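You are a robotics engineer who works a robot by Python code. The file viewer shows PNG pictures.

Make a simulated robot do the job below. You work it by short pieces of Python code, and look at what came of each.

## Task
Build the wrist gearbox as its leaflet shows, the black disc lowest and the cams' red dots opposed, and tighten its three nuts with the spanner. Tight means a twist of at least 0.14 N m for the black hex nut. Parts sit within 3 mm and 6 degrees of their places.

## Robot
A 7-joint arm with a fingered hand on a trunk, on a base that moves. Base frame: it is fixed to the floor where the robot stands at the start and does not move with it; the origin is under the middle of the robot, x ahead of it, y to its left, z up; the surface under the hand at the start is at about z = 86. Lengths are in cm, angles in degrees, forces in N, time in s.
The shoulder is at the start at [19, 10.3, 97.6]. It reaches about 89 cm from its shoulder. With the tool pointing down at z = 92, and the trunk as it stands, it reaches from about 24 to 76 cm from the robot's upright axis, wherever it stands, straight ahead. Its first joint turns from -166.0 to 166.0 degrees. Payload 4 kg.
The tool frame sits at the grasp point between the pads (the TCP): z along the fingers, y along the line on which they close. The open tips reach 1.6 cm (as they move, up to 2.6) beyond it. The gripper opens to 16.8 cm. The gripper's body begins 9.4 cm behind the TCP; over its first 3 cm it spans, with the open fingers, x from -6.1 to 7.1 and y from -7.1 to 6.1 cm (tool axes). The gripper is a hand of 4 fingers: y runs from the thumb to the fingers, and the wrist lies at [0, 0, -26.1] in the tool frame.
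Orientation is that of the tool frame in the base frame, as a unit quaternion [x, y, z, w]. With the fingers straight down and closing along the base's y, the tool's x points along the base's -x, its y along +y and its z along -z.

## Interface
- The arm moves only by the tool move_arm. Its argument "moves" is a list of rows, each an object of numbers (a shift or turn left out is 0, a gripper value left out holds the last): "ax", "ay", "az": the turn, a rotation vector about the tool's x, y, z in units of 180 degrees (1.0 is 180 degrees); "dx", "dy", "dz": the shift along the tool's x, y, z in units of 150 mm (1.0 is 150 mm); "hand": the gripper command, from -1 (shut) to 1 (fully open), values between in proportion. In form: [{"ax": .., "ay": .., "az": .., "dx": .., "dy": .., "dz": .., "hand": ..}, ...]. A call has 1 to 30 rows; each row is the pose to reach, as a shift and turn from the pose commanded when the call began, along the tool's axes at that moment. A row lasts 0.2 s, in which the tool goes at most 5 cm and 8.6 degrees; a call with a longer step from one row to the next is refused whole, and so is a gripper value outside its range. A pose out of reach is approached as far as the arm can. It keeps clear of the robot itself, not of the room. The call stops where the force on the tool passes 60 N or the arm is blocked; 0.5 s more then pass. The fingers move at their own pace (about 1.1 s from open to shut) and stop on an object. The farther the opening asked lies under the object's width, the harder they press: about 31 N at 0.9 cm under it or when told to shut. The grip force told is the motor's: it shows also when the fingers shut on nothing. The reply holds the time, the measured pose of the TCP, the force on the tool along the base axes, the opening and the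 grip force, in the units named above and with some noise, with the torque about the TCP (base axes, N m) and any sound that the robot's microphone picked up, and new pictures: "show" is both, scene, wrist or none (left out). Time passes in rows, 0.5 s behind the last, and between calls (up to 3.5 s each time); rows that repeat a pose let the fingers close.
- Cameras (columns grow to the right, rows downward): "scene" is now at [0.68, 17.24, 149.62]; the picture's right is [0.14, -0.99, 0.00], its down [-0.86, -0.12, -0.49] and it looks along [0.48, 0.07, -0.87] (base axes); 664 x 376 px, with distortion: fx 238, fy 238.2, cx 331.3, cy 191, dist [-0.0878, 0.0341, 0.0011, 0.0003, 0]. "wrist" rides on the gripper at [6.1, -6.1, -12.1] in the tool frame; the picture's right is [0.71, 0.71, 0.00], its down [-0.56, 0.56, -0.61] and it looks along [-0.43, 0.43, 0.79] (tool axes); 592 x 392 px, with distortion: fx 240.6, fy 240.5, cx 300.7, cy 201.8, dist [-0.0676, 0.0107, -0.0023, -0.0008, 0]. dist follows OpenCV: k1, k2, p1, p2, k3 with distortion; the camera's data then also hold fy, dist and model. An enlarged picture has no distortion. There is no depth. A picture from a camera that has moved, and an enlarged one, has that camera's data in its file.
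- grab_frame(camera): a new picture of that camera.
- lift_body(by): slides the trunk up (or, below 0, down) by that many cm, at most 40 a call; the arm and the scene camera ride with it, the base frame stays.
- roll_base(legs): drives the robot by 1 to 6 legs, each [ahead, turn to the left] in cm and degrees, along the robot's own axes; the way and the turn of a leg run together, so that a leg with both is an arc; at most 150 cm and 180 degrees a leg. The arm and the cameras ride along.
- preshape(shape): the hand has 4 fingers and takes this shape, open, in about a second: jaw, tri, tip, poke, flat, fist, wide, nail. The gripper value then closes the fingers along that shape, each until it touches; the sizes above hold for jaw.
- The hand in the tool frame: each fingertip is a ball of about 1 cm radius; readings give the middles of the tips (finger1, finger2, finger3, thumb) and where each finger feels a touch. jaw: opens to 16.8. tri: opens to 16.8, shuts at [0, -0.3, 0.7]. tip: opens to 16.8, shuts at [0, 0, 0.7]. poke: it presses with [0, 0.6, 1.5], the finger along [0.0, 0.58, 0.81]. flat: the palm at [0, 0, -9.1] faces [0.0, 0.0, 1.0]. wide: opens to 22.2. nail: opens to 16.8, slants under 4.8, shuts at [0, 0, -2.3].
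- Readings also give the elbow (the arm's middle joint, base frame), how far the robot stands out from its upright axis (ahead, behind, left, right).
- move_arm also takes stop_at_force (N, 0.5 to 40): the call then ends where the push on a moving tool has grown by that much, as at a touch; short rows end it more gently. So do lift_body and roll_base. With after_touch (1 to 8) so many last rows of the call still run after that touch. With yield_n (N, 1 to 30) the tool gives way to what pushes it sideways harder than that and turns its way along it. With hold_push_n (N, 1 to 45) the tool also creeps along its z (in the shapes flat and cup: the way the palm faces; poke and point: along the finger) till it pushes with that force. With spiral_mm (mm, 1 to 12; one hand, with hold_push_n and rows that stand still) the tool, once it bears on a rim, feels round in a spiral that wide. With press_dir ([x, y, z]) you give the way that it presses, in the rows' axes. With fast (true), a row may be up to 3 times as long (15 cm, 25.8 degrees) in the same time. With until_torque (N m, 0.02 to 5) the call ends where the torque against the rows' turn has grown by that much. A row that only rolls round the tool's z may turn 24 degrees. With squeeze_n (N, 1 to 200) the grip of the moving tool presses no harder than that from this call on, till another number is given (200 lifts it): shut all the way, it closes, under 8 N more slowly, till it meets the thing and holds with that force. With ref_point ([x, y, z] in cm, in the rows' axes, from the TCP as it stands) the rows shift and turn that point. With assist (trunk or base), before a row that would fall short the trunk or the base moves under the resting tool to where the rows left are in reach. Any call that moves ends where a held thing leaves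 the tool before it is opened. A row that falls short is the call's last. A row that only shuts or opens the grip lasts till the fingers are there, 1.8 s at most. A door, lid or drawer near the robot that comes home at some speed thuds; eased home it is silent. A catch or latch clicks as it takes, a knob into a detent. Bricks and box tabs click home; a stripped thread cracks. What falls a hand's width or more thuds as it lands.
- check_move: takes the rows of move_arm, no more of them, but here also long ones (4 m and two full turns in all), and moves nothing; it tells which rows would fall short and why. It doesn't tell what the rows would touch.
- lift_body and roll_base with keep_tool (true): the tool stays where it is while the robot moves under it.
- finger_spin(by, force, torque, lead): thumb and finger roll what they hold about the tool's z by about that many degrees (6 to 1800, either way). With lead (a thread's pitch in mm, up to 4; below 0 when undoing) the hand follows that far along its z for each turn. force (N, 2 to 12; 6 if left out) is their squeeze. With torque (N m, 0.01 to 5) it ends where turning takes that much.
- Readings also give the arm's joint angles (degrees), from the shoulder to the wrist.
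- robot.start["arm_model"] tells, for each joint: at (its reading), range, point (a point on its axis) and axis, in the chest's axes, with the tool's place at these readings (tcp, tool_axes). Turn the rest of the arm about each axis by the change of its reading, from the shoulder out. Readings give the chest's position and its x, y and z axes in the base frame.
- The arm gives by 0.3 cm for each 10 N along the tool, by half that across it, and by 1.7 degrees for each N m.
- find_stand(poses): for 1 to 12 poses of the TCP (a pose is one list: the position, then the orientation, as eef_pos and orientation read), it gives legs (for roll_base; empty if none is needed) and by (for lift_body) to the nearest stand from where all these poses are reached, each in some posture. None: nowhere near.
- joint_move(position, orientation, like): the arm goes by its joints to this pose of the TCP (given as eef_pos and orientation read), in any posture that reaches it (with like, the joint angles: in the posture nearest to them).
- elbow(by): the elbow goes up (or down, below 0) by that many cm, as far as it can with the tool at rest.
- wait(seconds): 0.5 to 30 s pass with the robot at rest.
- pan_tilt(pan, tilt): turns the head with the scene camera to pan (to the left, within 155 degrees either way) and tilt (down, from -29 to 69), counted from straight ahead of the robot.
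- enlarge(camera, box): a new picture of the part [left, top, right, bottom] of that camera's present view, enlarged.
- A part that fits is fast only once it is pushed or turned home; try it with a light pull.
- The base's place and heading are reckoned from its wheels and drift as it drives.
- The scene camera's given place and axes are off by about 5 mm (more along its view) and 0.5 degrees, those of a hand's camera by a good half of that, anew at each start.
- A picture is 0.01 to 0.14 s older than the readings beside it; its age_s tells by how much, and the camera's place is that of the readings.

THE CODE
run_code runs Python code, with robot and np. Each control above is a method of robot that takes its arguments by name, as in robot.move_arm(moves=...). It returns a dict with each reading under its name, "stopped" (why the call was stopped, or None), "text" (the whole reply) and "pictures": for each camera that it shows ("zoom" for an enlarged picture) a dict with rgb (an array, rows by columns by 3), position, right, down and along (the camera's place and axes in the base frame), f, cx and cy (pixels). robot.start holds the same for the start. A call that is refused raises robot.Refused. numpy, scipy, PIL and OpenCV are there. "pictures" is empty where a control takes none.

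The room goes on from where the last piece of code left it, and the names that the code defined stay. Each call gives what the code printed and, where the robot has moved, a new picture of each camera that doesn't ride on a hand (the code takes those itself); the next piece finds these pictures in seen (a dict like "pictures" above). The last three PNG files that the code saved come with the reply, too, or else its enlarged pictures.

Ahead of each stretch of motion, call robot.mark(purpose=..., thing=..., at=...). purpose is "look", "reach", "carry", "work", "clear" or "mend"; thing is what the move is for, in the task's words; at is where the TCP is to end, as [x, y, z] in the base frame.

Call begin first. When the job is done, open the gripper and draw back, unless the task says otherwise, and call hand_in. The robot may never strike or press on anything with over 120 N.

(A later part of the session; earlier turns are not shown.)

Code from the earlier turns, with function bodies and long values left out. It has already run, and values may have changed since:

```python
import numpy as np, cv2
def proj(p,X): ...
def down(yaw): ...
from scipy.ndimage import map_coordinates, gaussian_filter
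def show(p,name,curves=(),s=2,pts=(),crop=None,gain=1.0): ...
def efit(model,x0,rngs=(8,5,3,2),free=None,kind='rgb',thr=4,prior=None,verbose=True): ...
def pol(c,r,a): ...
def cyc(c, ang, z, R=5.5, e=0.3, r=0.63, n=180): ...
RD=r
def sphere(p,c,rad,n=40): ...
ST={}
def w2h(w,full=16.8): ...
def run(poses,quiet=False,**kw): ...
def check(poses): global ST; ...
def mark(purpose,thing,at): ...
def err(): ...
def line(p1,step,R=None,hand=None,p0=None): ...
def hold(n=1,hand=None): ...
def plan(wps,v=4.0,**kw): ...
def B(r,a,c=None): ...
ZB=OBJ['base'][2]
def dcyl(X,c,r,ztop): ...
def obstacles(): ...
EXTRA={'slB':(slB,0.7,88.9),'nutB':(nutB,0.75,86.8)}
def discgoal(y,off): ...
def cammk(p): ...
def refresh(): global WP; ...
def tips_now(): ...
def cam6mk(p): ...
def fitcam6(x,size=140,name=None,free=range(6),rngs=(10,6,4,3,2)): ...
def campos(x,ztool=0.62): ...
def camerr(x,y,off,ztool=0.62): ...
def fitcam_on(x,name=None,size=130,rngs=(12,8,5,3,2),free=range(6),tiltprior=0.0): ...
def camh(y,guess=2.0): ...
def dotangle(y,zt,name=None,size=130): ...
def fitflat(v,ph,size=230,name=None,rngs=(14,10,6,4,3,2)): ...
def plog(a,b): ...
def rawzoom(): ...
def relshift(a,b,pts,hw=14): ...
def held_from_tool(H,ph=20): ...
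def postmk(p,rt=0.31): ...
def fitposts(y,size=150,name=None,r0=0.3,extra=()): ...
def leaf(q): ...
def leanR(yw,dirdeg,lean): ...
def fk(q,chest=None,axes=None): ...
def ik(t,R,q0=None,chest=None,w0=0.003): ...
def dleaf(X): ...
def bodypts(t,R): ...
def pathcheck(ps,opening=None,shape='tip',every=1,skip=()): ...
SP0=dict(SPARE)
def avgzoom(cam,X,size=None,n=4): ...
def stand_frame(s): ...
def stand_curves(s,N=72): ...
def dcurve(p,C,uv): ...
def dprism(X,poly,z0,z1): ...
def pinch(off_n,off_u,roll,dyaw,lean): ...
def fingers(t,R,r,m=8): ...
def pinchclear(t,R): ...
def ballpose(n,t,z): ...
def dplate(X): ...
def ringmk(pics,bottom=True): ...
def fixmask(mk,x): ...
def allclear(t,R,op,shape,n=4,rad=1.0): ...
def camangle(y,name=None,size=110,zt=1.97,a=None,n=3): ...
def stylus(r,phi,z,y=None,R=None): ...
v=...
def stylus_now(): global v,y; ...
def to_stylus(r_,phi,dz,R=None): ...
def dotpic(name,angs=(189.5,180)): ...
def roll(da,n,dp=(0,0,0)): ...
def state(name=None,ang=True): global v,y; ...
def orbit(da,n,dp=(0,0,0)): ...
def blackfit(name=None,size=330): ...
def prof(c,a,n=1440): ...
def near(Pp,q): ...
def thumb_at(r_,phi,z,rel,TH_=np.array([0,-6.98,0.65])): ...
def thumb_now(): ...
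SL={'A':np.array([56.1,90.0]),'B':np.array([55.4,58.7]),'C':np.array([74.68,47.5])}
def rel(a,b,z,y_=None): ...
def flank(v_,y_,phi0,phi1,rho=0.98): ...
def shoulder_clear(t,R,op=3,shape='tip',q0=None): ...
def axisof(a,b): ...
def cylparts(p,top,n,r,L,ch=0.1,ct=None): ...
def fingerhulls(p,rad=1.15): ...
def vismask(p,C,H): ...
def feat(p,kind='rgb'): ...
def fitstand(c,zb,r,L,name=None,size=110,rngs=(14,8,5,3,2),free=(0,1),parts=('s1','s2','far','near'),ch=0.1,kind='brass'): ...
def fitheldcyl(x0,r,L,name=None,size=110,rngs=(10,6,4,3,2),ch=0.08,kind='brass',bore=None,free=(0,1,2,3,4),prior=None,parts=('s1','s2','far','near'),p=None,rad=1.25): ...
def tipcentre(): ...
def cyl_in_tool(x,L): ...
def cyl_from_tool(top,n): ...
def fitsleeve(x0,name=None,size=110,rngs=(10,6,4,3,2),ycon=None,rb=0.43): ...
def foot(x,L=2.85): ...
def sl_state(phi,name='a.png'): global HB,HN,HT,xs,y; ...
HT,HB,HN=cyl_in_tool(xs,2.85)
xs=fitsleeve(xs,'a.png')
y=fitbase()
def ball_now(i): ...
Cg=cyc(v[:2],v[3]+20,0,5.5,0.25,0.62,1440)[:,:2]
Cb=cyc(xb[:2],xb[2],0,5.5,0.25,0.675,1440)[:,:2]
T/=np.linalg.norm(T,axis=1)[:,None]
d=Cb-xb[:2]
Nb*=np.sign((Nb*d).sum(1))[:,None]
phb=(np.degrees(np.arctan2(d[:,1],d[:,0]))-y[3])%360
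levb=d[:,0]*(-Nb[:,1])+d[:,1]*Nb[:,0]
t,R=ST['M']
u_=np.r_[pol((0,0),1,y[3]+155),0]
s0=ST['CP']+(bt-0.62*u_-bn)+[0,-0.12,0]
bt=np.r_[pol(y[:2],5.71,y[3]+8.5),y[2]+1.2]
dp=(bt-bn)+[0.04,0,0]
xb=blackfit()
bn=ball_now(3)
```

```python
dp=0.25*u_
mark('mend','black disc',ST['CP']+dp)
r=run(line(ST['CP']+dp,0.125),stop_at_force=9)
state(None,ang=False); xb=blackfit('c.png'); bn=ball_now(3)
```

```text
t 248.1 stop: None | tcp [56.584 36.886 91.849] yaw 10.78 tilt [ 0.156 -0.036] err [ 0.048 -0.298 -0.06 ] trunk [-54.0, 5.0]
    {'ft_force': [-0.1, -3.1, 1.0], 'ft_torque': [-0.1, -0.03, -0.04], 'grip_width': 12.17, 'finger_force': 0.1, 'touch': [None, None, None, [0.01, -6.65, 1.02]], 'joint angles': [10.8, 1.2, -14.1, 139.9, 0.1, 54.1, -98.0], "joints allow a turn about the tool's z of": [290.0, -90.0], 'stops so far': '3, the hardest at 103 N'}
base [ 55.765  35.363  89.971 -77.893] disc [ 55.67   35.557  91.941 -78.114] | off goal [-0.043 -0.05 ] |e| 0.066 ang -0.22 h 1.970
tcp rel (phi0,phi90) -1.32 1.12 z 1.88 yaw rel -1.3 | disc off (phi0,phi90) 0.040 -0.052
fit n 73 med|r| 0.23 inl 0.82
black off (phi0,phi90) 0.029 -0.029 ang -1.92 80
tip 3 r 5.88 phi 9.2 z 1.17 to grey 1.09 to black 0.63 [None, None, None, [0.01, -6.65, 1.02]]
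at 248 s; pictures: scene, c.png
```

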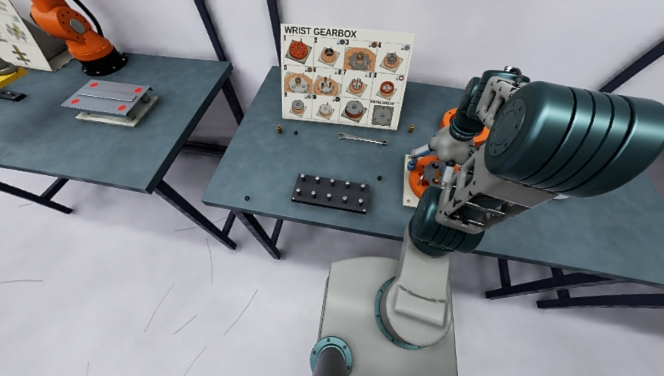

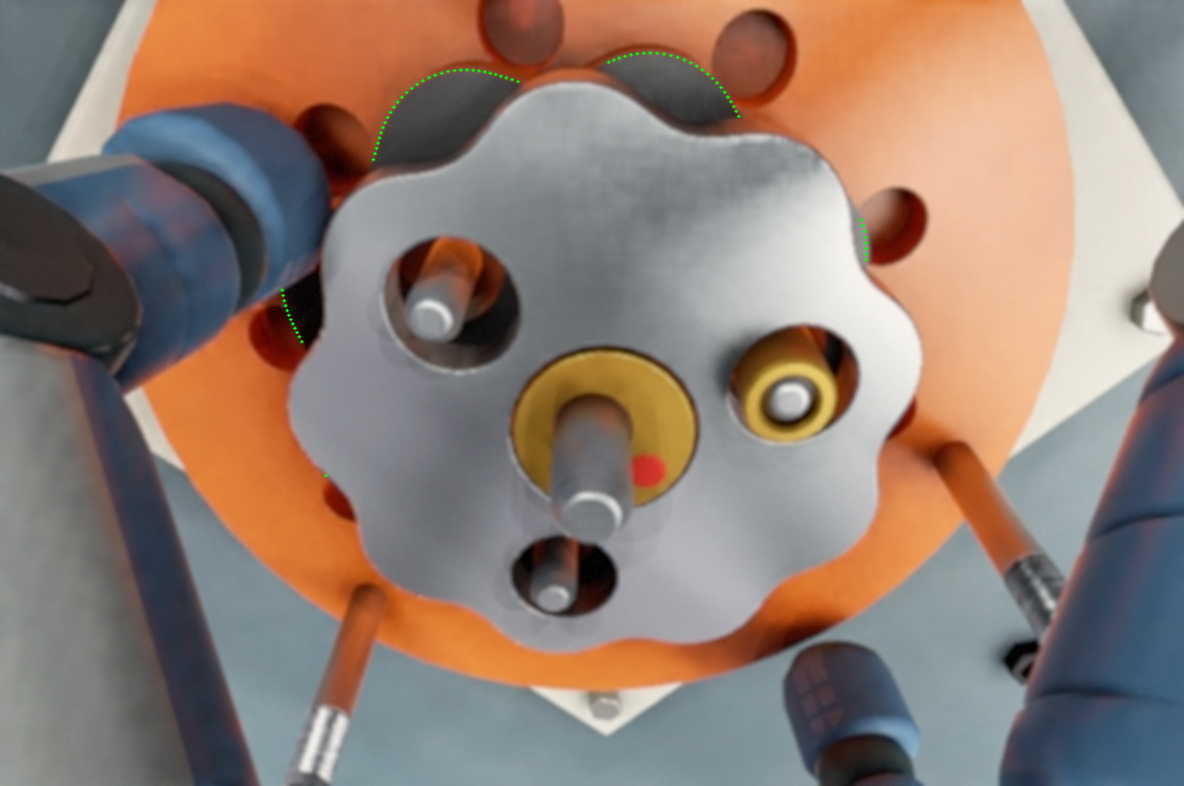

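```python
dp=0.22*np.r_[pol((0,0),1,y[3]+158),0]
mark('mend','black disc',ST['CP']+dp)
r=run(line(ST['CP']+dp,0.11),stop_at_force=9)
state(None,ang=False); xb=blackfit('c.png'); bn=ball_now(3)
```

```text
t 248.7 stop: None | tcp [56.668 37.155 91.984] yaw 10.68 tilt [ 0.21  -0.189] err [ 0.095 -0.246  0.075] trunk [-54.0, 5.0]
    {'ft_force': [-1.0, -2.6, 2.6], 'ft_torque': [-0.19, 0.01, -0.06], 'grip_width': 12.01, 'finger_force': 0.2, 'touch': [None, None, None, [0.03, -6.67, 1.03]], 'joint angles': [10.4, 1.1, -14.0, 139.8, 0.4, 54.0, -97.8], "joints allow a turn about the tool's z of": [290.0, -90.0], 'stops so far': '3, the hardest at 103 N'}
base [ 55.821  35.481  90.092 -77.978] disc [ 55.728  35.68   92.061 -78.163] | off goal [-0.041 -0.045] |e| 0.061 ang -0.18 h 1.969
tcp rel (phi0,phi90) -1.46 1.18 z 1.89 yaw rel -1.3 | disc off (phi0,phi90) 0.035 -0.050
fit n 73 med|r| 0.48 inl 0.59
black off (phi0,phi90) 0.016 -0.124 ang 0.30 77
tip 3 r 5.66 phi 9.9 z 1.30 to grey 0.90 to black 0.47 [None, None, None, [0.03, -6.67, 1.03]]
at 249 s; pictures: scene, c.png
```

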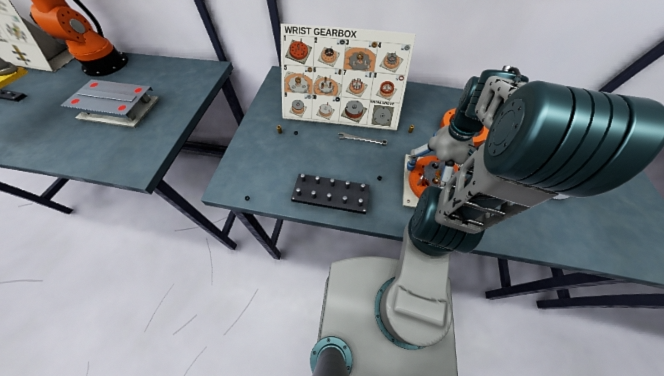

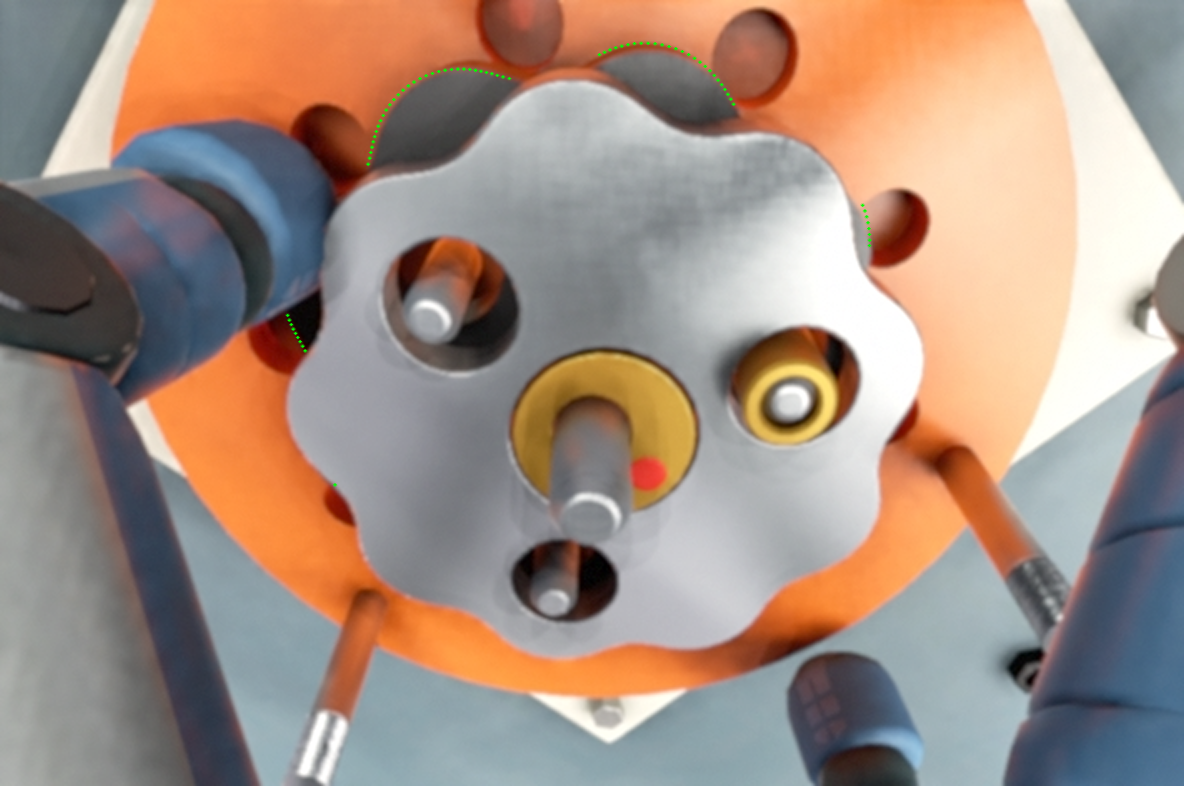

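```python
def blackfit(name=None,size=330,x0=None):
    p=avgzoom('wrist',np.r_[y[:2],91],size,n=2)
    Gt=proj(p,cyc(v[:2],v[3]+20,v[2],5.5,0.25,0.62,360)).astype(np.float32); Gb=proj(p,cyc(v[:2],v[3]+20,v[2]-0.98,5.5,0.25,0.62,360)).astype(np.float32)
    t,R=ST['M']; H=[cv2.convexHull(proj(p,np.vstack([sphere(p,t+R.apply(f),1.3),sphere(p,t+R.apply(np.array(f)*[1.1,1.1,1]-[0,0,3]),1.4)])).astype(np.float32)) for f in RD['fingertips'][1::2]]
    x0=np.r_[discgoal(y,0.25),y[3]-1.0]; C=lambda x:cyc(x[:2],x[2],y[2]+1.0,5.5,0.25,0.675,360)
    m=np.array([all(cv2.pointPolygonTest(Q,(float(a),float(b)),True)<-1 for Q in [Gt,Gb]+H) for a,b in proj(p,C(x0))])
    x=efit(lambda x:[(p,C(x),True,m)],x0,rngs=(4,3,2),thr=2,kind='sat')
    u=pol((0,0),1,y[3]); w=pol((0,0),1,y[3]+90); e=x[:2]-discgoal(y,0.25); print('black off (phi0,phi90) %.3f %.3f ang %.2f'%(e@u,e@w,x[2]-y[3]),m.sum())
    if name: show(p,name,[C(x)[m]],gain=1.3)
    return x
_feat1=feat
def feat(p,kind='rgb'):
    if kind=='sat':
        if '_fs' not in p:
            im=gaussian_filter(p['rgb'].astype(float),(0.7,0.7,0)); p['_fs']=(np.clip((im[...,0]-im[...,2]),-5,45)*1.5)[...,None]
        return p['_fs']
    return _feat1(p,kind)
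xb=blackfit('c.png')
R1=leanR(11,-68,12); print(R1.apply([0,0,-1]))
TH=np.array([0,-6.98,0.65]); bt=np.r_[pol(y[:2],6.25,y[3]+10.0),y[2]+1.02]; s0=bt-R1.apply(TH)-err()*[0.5,0.7,0]
print(s0,ST['CP'],allclear(s0,R1,12,'tip'),shoulder_clear(s0,R1,12))
```

```text
fit n 75 med|r| 0.14 inl 0.97
black off (phi0,phi90) -0.013 -0.027 ang -1.69 75
[-0.078  0.193  0.978]
[56.791 36.697 90.323] [56.573 37.401 91.909] [('base', -1.0), ('plate', 0.19), ('post0', 1.95), ('stud0', 2.16)] (11.1, array([  2.,  -3., -13., 145.,  17.,  46., -98.]))
at 249 s; pictures: c.png
```

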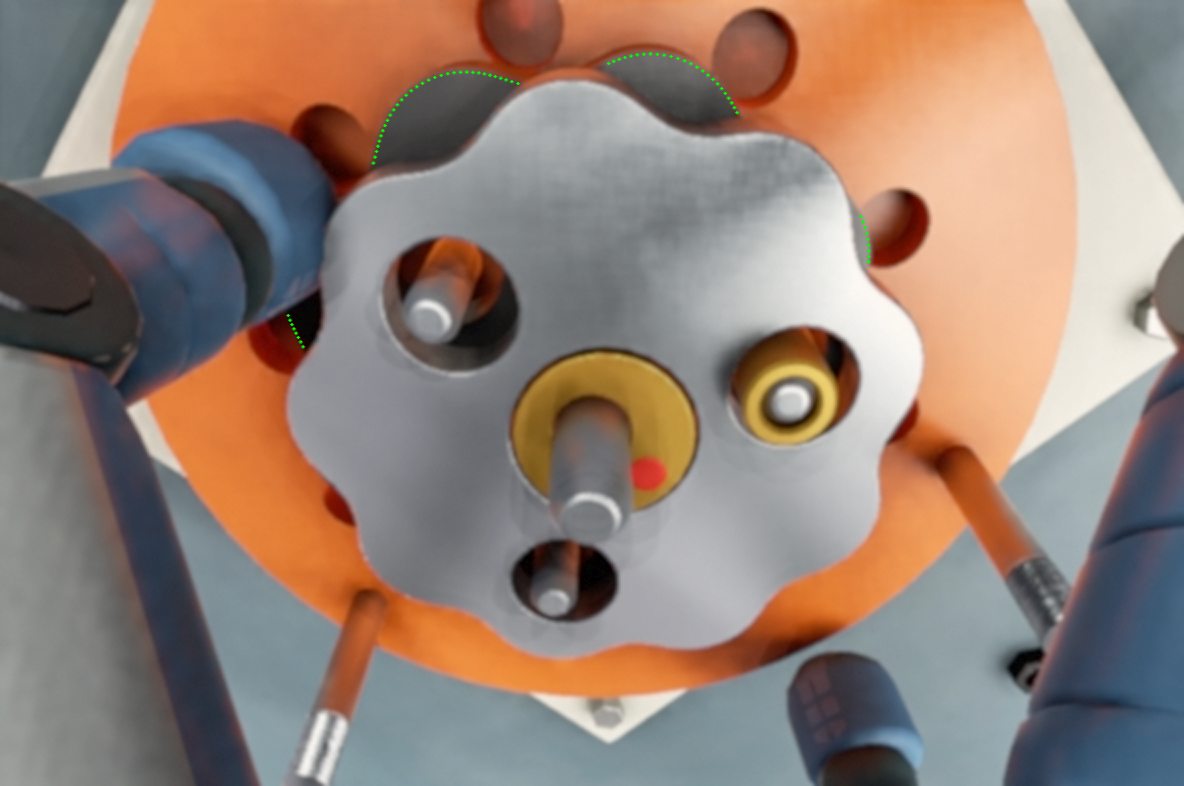

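```python
R1=leanR(11,112,12); print(R1.apply([0,0,-1]))
bt=np.r_[pol(y[:2],6.25,y[3]+10.0),y[2]+1.05]; e0=err()*[0.5,0.7,0]
Rm_=leanR(11,112,5); bm_=np.r_[pol(y[:2],6.2,y[3]+9.5),y[2]+1.3]
ps=[(bm_-Rm_.apply(TH)-e0,Rm_,None),(bt+[0,0,0.15]-R1.apply(TH)-e0,R1,None),(bt-R1.apply(TH)-e0,R1,None)]
print(ps[-1][0],allclear(ps[-1][0],R1,12,'tip'),shoulder_clear(ps[-1][0],R1,12))
mark('mend','black disc',ps[-1][0])
r=run(ps)
state(None,ang=False); xb=blackfit('c.png'); bn=ball_now(3)
```

```text
[ 0.078 -0.193  0.978]
[56.892 36.447 93.202] [('base', 0.21), ('post0', 2.14), ('plate', 3.07), ('stud0', 3.27)] (10.5, array([ 18.,   7.,  -9., 134., -20.,  60., -95.]))
t 249.7 stop: None | tcp [56.846 36.408 93.19 ] yaw 10.57 tilt [-4.156 11.215] err [-0.046 -0.038 -0.012] trunk [-54.0, 5.0]
    {'ft_force': [0.1, -1.6, 0.6], 'ft_torque': [-0.03, -0.01, 0.01], 'grip_width': 11.94, 'finger_force': 0.0, 'touch': [None, None, None, [0.0, -6.28, 0.92]], 'joint angles': [18.9, 7.2, -8.7, 133.9, -20.3, 59.6, -94.9], "joints allow a turn about the tool's z of": [280.0, -90.0], 'stops so far': '3, the hardest at 103 N'}
base [ 55.707  35.52   90.093 -77.881] disc [ 55.612  35.709  92.064 -78.167] | off goal [-0.042 -0.055] |e| 0.070 ang -0.29 h 1.971
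tcp rel (phi0,phi90) -0.63 1.30 z 3.10 yaw rel -1.6 | disc off (phi0,phi90) 0.045 -0.053
fit n 80 med|r| 0.47 inl 0.66
black off (phi0,phi90) -0.004 -0.065 ang -1.27 80
tip 3 r 5.99 phi 10.7 z 1.05 to grey 1.23 to black 0.76 [None, None, None, [0.0, -6.28, 0.92]]
at 250 s; pictures: scene, c.png
```

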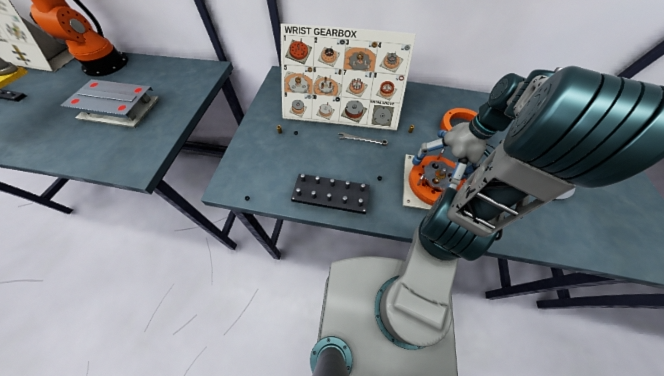

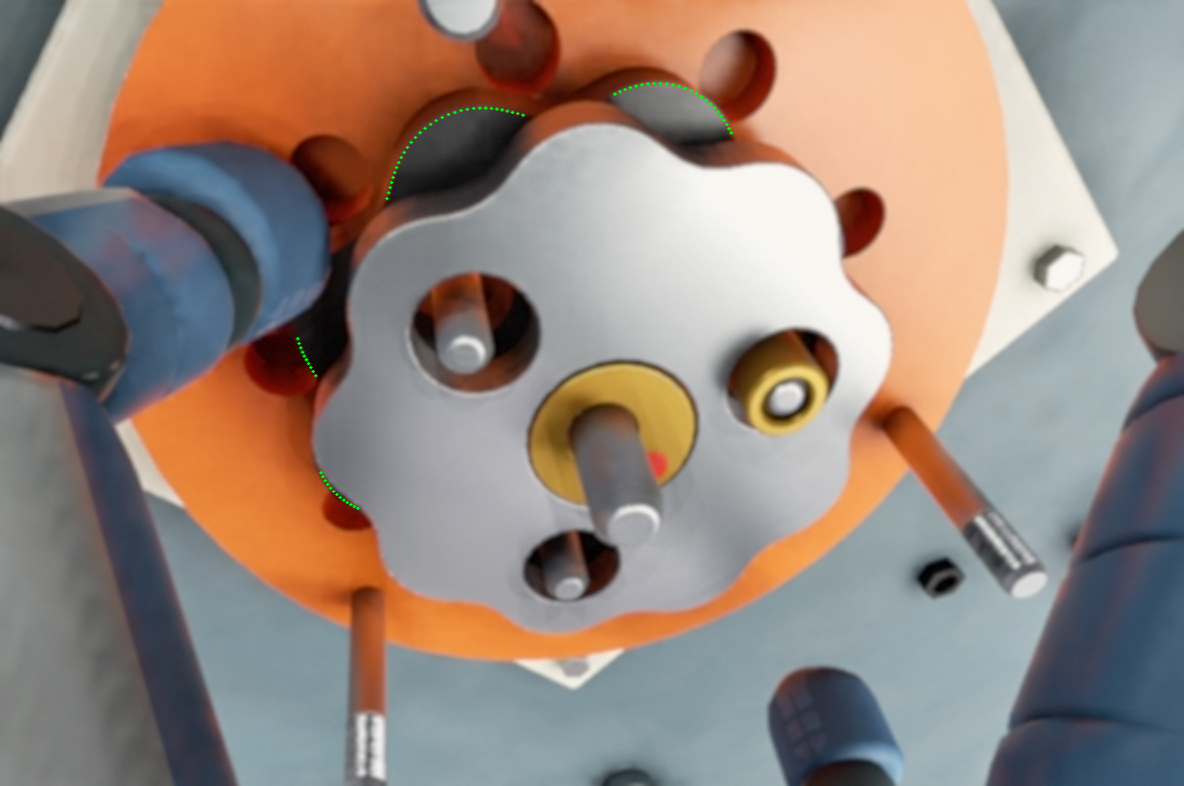

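```python
dp=np.r_[pol((0,0),0.42,y[3]+165),-0.10]
mark('mend','black disc',ST['CP']+dp)
r=run([(ST['CP']+dp*[0.2,0.2,1],ST['CR'],None),(ST['CP']+dp*[0.5,0.5,1],ST['CR'],None),(ST['CP']+dp*[0.8,0.8,1],ST['CR'],None),(ST['CP']+dp,ST['CR'],None)],stop_at_force=10)
state(None,ang=False); xb=blackfit('c.png'); bn=ball_now(3)
```

```text
t 250.9 stop: None | tcp [56.909 36.693 93.059] yaw 10.51 tilt [-4.31 11.04] err [-0.004 -0.173 -0.043] trunk [-54.0, 5.0]
    {'ft_force': [-0.5, -3.5, 0.8], 'ft_torque': [-0.1, 0.03, -0.05], 'grip_width': 12.11, 'finger_force': 0.1, 'touch': [None, None, None, [0.02, -6.56, 0.84]], 'joint angles': [18.4, 7.1, -8.7, 134.0, -20.2, 59.4, -94.3], "joints allow a turn about the tool's z of": [280.0, -90.0], 'stops so far': '3, the hardest at 103 N'}
base [ 55.744  35.46   90.005 -77.809] disc [ 55.659  35.655  91.973 -78.097] | off goal [-0.031 -0.049] |e| 0.059 ang -0.29 h 1.968
tcp rel (phi0,phi90) -0.96 1.40 z 3.05 yaw rel -1.7 | disc off (phi0,phi90) 0.042 -0.041
fit n 80 med|r| 0.39 inl 0.68
black off (phi0,phi90) 0.003 -0.032 ang -1.53 80
tip 3 r 5.96 phi 11.4 z 0.97 to grey 1.23 to black 0.71 [None, None, None, [0.02, -6.56, 0.84]]
at 251 s; pictures: scene, c.png
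```

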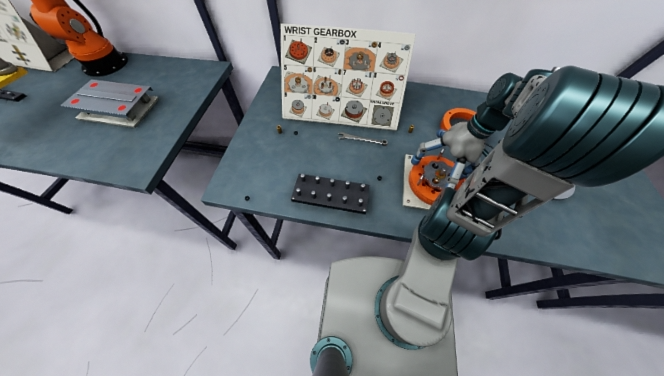

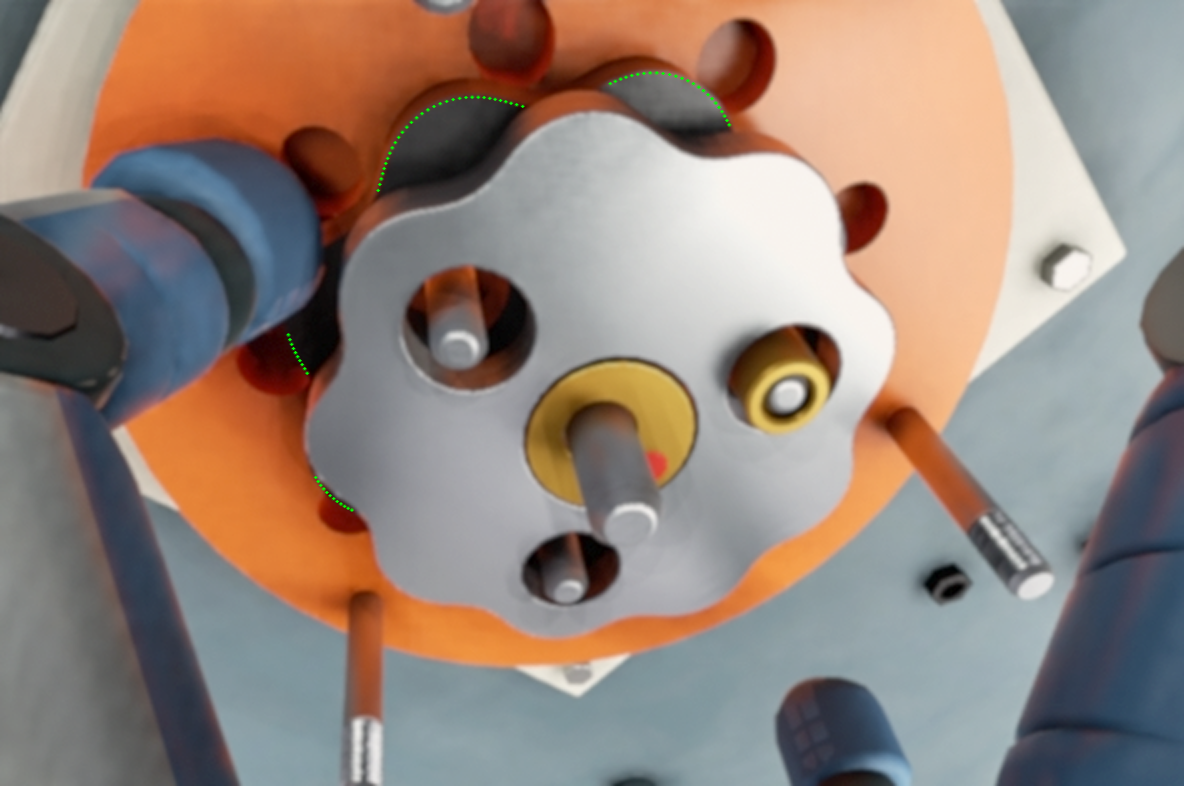

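```python
dp=np.r_[pol((0,0),0.28,y[3]+162),0]
mark('mend','black disc',ST['CP']+dp)
r=run(line(ST['CP']+dp,0.14),stop_at_force=10)
state(None,ang=False); xb=blackfit('c.png'); bn=ball_now(3)
```

```text
t 251.7 stop: None | tcp [57.072 36.916 93.05 ] yaw 10.58 tilt [-3.972 10.841] err [ 0.131 -0.229 -0.052] trunk [-54.0, 5.0]
    {'ft_force': [0.7, -2.3, 1.8], 'ft_torque': [-0.14, -0.01, 0.03], 'grip_width': 12.19, 'finger_force': 0.1, 'touch': [None, None, None, [0.08, -6.69, 0.87]], 'joint angles': [18.0, 6.9, -8.8, 134.0, -19.9, 59.3, -94.1], "joints allow a turn about the tool's z of": [280.0, -90.0], 'stops so far': '3, the hardest at 103 N'}
base [ 55.849  35.417  89.967 -77.932] disc [ 55.73   35.681  91.932 -78.045] | off goal [-0.067  0.019] |e| 0.069 ang -0.11 h 1.965
tcp rel (phi0,phi90) -1.21 1.51 z 3.08 yaw rel -1.5 | disc off (phi0,phi90) -0.033 -0.061
fit n 83 med|r| 0.50 inl 0.83
black off (phi0,phi90) -0.088 -0.063 ang -1.18 86
tip 3 r 5.73 phi 13.4 z 0.96 to grey 1.13 to black 0.54 [None, None, None, [0.08, -6.69, 0.87]]
at 252 s; pictures: scene, c.png
```

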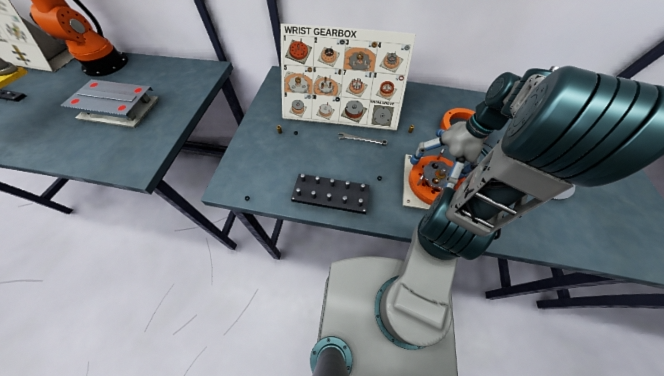

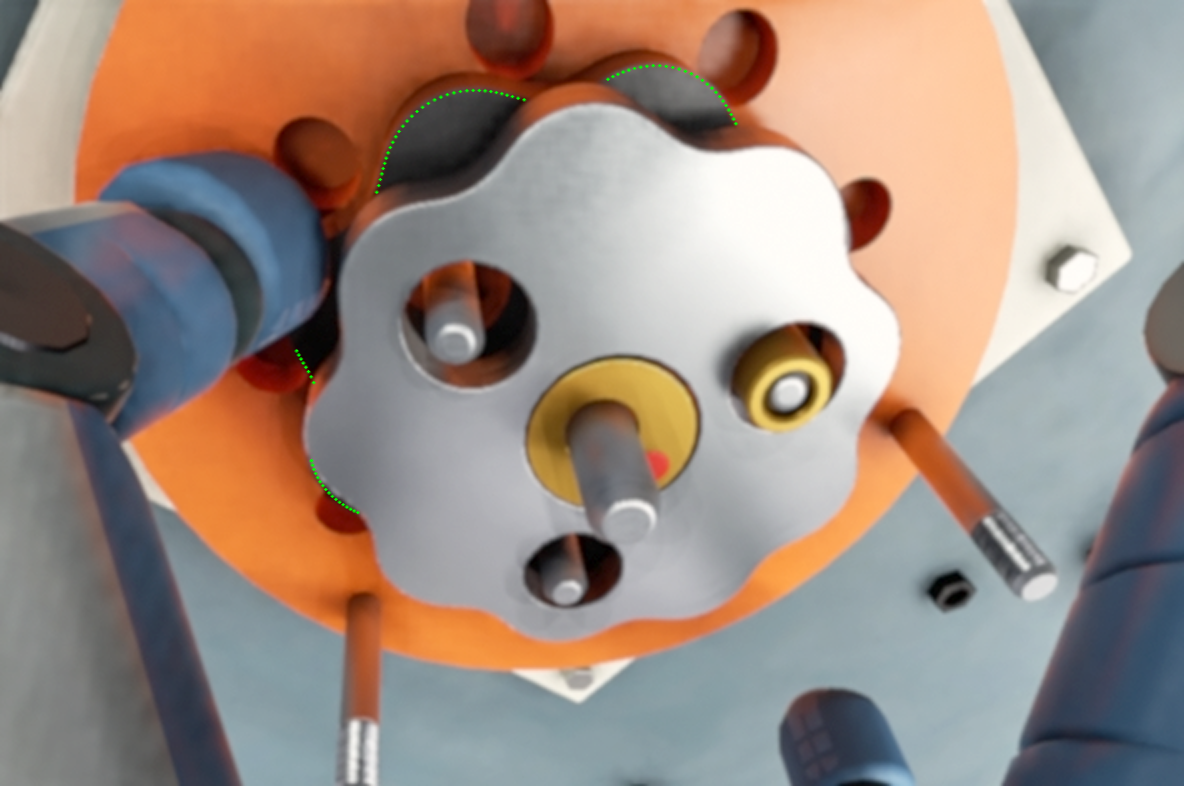

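```python
def pinroom(off,ang,ecc,ph):
    C=cyc(np.array([ecc+off[0],off[1]]),ang+ph,0,5.5,0.25,0.675,2880)[:,:2]
    return np.array([np.linalg.norm(C-pol((0,0),5.5,36*k),axis=1).min()-0.6 for k in range(10)])
print('black',pinroom((-0.047,-0.05),-1.7,0.25,0)); print('grey ',pinroom((-0.033,-0.061),-0.11,-0.25,20))
print('black',pinroom((-0.06,0.0),-0.7,0.25,0)); print('grey ',pinroom((-0.045,-0.01),0.9,-0.25,20))
print('black',pinroom((0.028,-0.03),-1.9,0.25,0))
```

```text
black [ 0.078  0.188  0.184  0.138  0.084  0.03  -0.014 -0.042 -0.045 -0.01 ]
grey  [0.109 0.129 0.14  0.136 0.106 0.04  0.009 0.024 0.053 0.082]
black [0.13  0.13  0.093 0.059 0.033 0.016 0.01  0.018 0.04  0.079]
grey  [0.121 0.136 0.14  0.127 0.083 0.021 0.012 0.037 0.068 0.097]
black [ 0.008  0.121  0.183  0.178  0.149  0.107  0.06   0.014 -0.023 -0.035]
at 252 s; pictures: none, as the robot has not moved
```

```python
SPARE=SP0; R=down(20); p0=ST['CP'].copy(); p1=p0+np.r_[pol((0,0),0.9,y[3]+10),0.35]; p2=p1+[0.3,0,5.2]
hv=np.r_[SL['C']+[0.1,0.05],91.6]
ps=plan([(p1,None,None,1.2),(p2,leanR(13,112,4),None,2.5),(np.r_[66,41,98.6],R,w2h(6)),(hv+[-1.5,-1.2,3.0],R,w2h(3.0)),(hv,R,w2h(2.8),2.5)],blend=1.0)
pathcheck(ps[1:]); check(ps); print([shoulder_clear(p_,R_,8)[0] for p_,R_,_ in ps[:5]])
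```

```text
[('slC', (1.85, 9)), ('leaf', (1.85, 9)), ('base', (2.35, 0)), ('post0', (2.49, 0)), ('stud0', (3.14, 3)), ('stud2', (3.63, 0))]
11 rows: every row is in reach
[10.8, 11.0, 11.1, 12.7, 16.1]
at 252 s; pictures: scene
```

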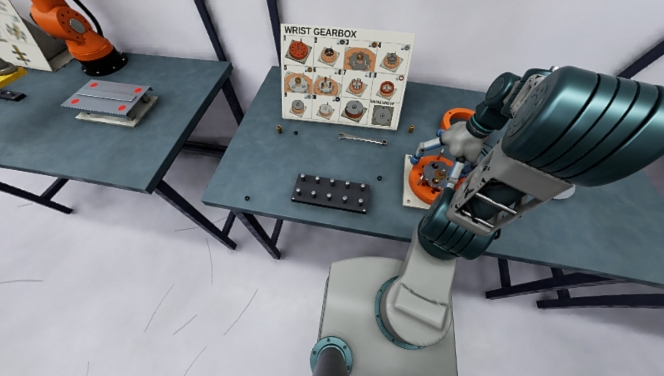

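```python
mark('reach','brass sleeve',hv)
r=run(ps)
x=fitstand(SL['C'],86.08,0.70,2.85,'a.png',free=(0,1)); x2=fitstand(x,86.08,0.70,2.85,None,free=(0,1,2),rngs=(4,3,2)); print(x,x2,RD['fingertips'])
```

```text
t 254.4 stop: None | tcp [74.955 47.35  91.523] yaw 19.99 tilt [0.033 0.153] err [ 0.235 -0.245 -0.077] trunk [-54.0, 5.0]
    {'ft_force': [-0.1, 0.0, 0.5], 'ft_torque': [0.0, -0.01, -0.01], 'grip_width': 2.91, 'finger_force': 0.1, 'joint angles': [4.2, -2.5, 26.6, 90.2, -0.2, 63.3, -96.7], "joints allow a turn about the tool's z of": [280.0, -80.0], 'stops so far': '3, the hardest at 103 N'}
fit n 104 med|r| 0.25 inl 0.95
fit n 104 med|r| 0.16 inl 0.93
[74.77  47.534 86.08   0.7    2.85 ] [74.77  47.534 86.08   0.7    2.85 ] [[12.35, 0.02, -1.16], [0.06, 2.27, 0.56], [-12.44, -0.01, -1.3], [0.03, -2.38, 0.58]]
at 254 s; pictures: scene, a.png
```

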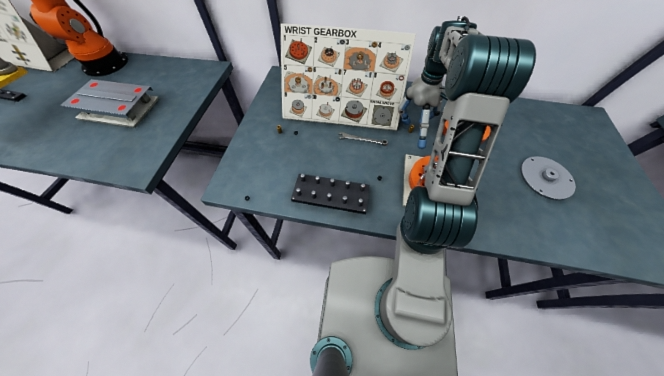

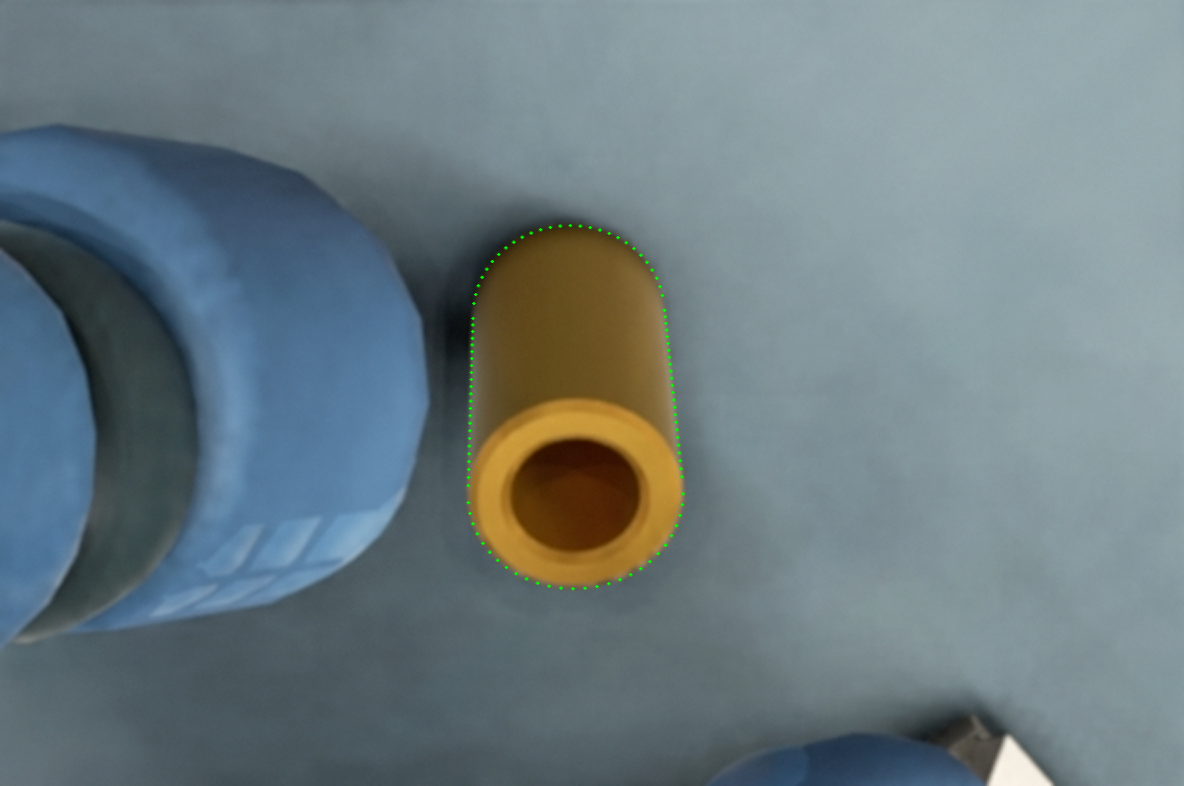

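```python
SL['C']=x[:2].copy()
tg=np.r_[SL['C']+pol((0,0),0.06,20+45),88.98]-err()*[0.7,0.7,0]
mark('reach','brass sleeve',tg)
r=run(plan([(tg,None,None,1.5)]))
x=fitstand(SL['C'],86.08,0.70,2.85,'a.png',free=(0,1),rngs=(10,5,3,2)); t,R=ST['M']; print(x,R.inv().apply(np.r_[x[:2],88.93]-t),RD['fingertips'])
```

```text
t 255.4 stop: None | tcp [74.751 47.596 88.907] yaw 19.93 tilt [-0.067  0.153] err [ 0.12  -0.164 -0.073] trunk [-54.0, 5.0]
    {'ft_force': [-0.1, -0.2, 0.2], 'ft_torque': [0.01, -0.03, -0.04], 'grip_width': 2.91, 'finger_force': 0.1, 'joint angles': [4.2, -2.7, 28.6, 92.8, -0.2, 58.7, -96.4], "joints allow a turn about the tool's z of": [280.0, -80.0], 'stops so far': '3, the hardest at 103 N'}
fit n 94 med|r| 0.22 inl 0.76
[74.691 47.644 86.08   0.7    2.85 ] [ 0.04   0.066 -0.023] [[12.35, 0.02, -1.16], [0.02, 2.4, 0.69], [-12.44, -0.01, -1.3], [0.03, -2.38, 0.58]]
at 255 s; pictures: scene, a.png
```

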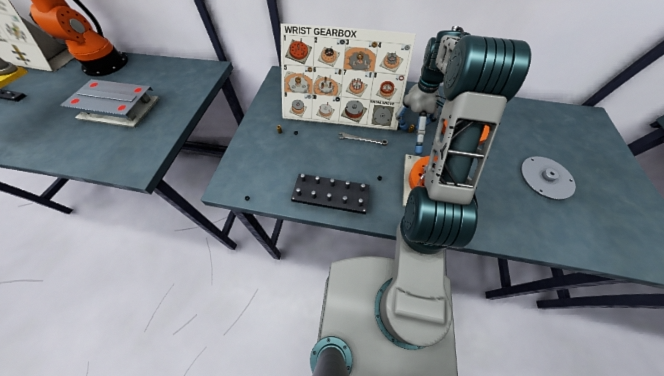

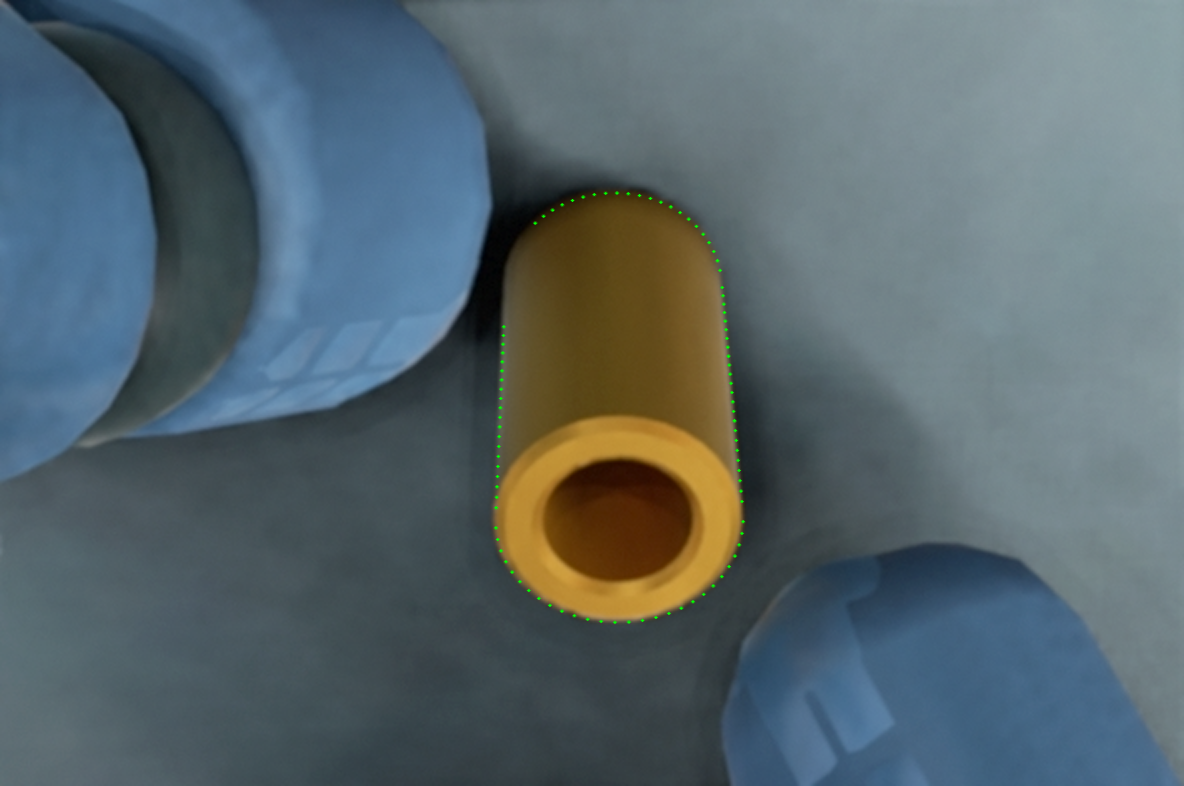

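```python
SPM={1:[(11.0,-0.2),(8.5,-6.2)],-1:[(11.0,-0.2),(8.5,-6.2)]}
def carry_sleeve(name,phi,yw,via):
    global xs,HT,HB,HN,SPARE
    r=run(hold(1,-1.0),squeeze_n=4)
    tc=RD.get('touch'); assert tc and tc[1] and tc[3] and RD['grip_width']>0.5
    xs=fitsleeve(np.r_[x[:2],88.95,0,0],'c.png',ycon=tipcentre()[1]); HT,HB,HN=cyl_in_tool(xs,2.85)
    R=down(yw); p0=ST['CP'].copy(); hv=np.r_[B(3.1,phi),ZB+2.65+0.35]-R.apply(HB)-[0.05,0,0]
    ps=plan([(p0+[0,0,2.5],None,None,1.5)]+via+[(np.r_[hv[:2],98.8],R,None,3.0),(hv,R,None,1.5)],blend=1.3)
    SPARE=SPM; EXTRA.pop(name,None); pathcheck(ps,opening=1.0); print(hv,[shoulder_clear(p_,R_,1)[0] for p_,R_,_ in ps[-6:]])
    print(min((float(dcyl((p_+R_.apply(HB))[None],*o).min()-0.7),k) for p_,R_,_ in ps[3:] for k,o in obstacles().items() if k!='post%d'%(phi//120)))
    return ps,hv
mark('reach','brass sleeve',ST['CP'])
ps,hv=carry_sleeve('slC',120,30,[(np.r_[72,45.5,98.6],down(22),None)])
```

```text
t 256.7 stop: None | tcp [74.748 47.629 88.921] yaw 19.94 tilt [-0.028  0.163] err [ 0.117 -0.131 -0.059] trunk [-54.0, 5.0]
    {'ft_force': [0.0, -1.1, -0.4], 'mean force': [0.03, -0.23, 0.08], 'ft_torque': [-0.01, 0.0, 0.03], 'grip_width': 0.9, 'finger_force': 3.5, 'touch': [None, [-0.04, 0.5, 0.67], None, [0.14, -0.7, 0.7]], 'joint angles': [4.2, -2.7, 28.5, 92.8, -0.2, 58.7, -96.4], "joints allow a turn about the tool's z of": [280.0, -80.0], 'stops so far': '3, the hardest at 103 N'}
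fit n 75 med 0.37 top,bottom,axis in tool [ 0.138 -0.143 -0.18 ] [ 0.081 -0.096  2.669] [ 0.02  -0.016 -1.   ] tips [ 0.035 -0.135  0.74 ]
[('leaf', (1.58, 0)), ('shaft', (1.59, 12)), ('post1', (1.77, 12)), ('plate1', (1.86, 0)), ('bolt1', (1.99, 0)), ('stud0', (2.04, 8))]
[58.122 37.618 95.679] [19.7, 17.3, 15.2, 14.6, 14.6, 14.6]
(1.763065441885838, 'shaft')
at 257 s; pictures: scene, c.png
```

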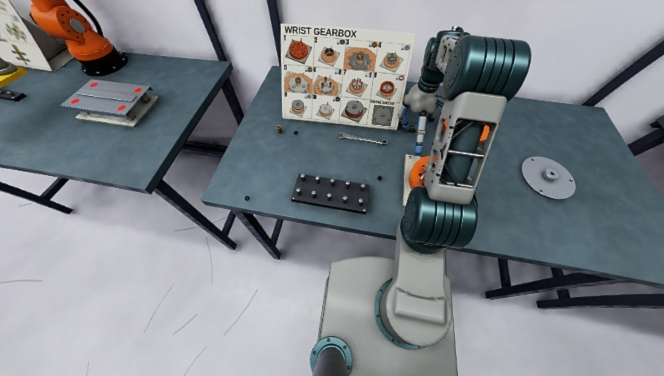

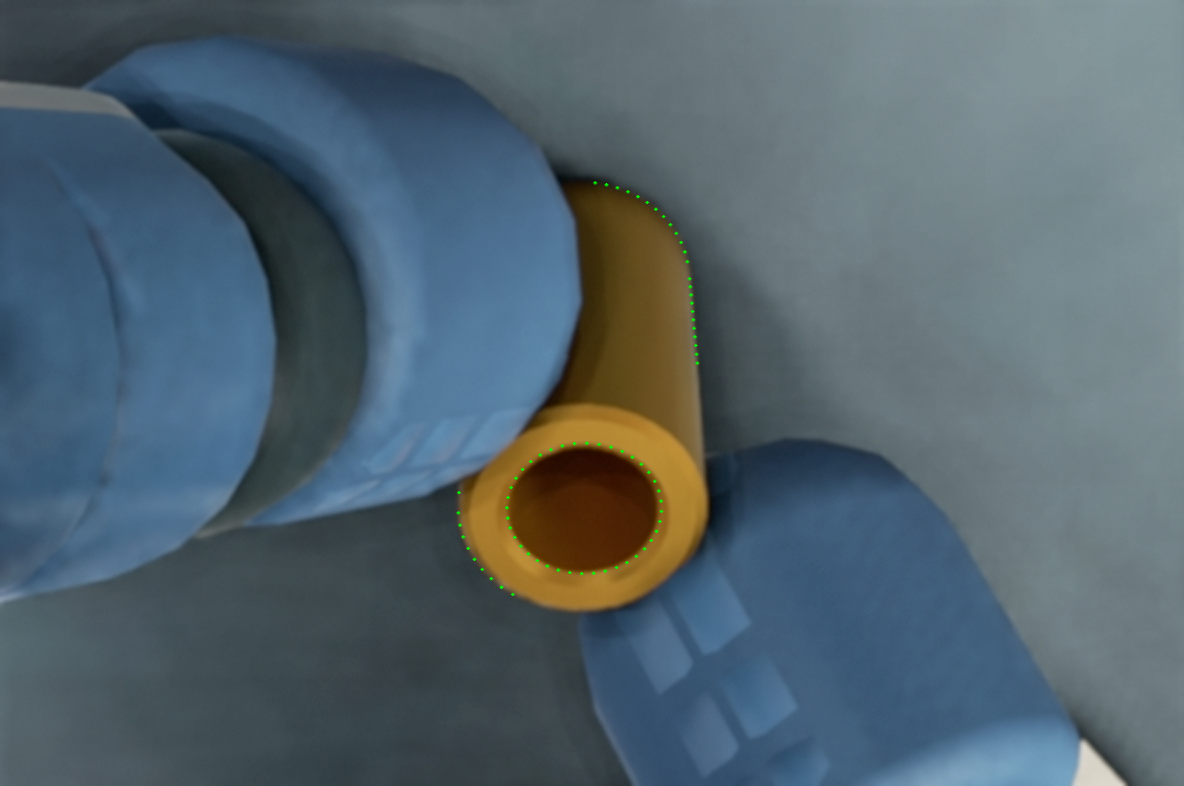

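```python
mark('carry','brass sleeve',hv)
r=run(ps)
e,hh=sl_state(120); xa=fitsleeve(xs,rb=0.42); print('free depth: foot - post',foot(xa)[:2]-B(3.1,120),foot(xa)[2]-y[2])
```

```text
t 259.7 stop: None | tcp [58.141 37.349 95.626] yaw 29.81 tilt [-0.143 -0.265] err [ 0.019 -0.269 -0.054] trunk [-54.0, 5.0]
    {'ft_force': [-0.4, -0.6, -0.4], 'ft_torque': [-0.02, -0.01, -0.01], 'grip_width': 0.69, 'finger_force': 4.1, 'touch': [None, [0.02, 0.55, 0.69], None, [-0.06, -0.74, 0.72]], 'joint angles': [13.0, -3.5, -14.1, 131.7, 0.5, 62.6, -114.8], "joints allow a turn about the tool's z of": [310.0, -70.0], 'stops so far': '3, the hardest at 103 N'}
fit n 52 med 0.55 top,bottom,axis in tool [ 0.161 -0.134 -0.232] [ 0.132 -0.127  2.618] [ 0.01  -0.002 -1.   ] tips [ 0.035 -0.135  0.74 ]
fit n 235 med|r| 0.22 inl 0.77
foot - post [ 0.022 -0.288] foot over base 3.01 tilt [-0.303 -0.147]
fit n 53 med 0.14 top,bottom,axis in tool [ 0.156 -0.112 -0.209] [ 0.119 -0.111  2.641] [ 0.013 -0.    -1.   ] tips [ 0.035 -0.135  0.74 ]
free depth: foot - post [ 0.025 -0.268] 2.982325487504454
at 260 s; pictures: scene, a.png
```

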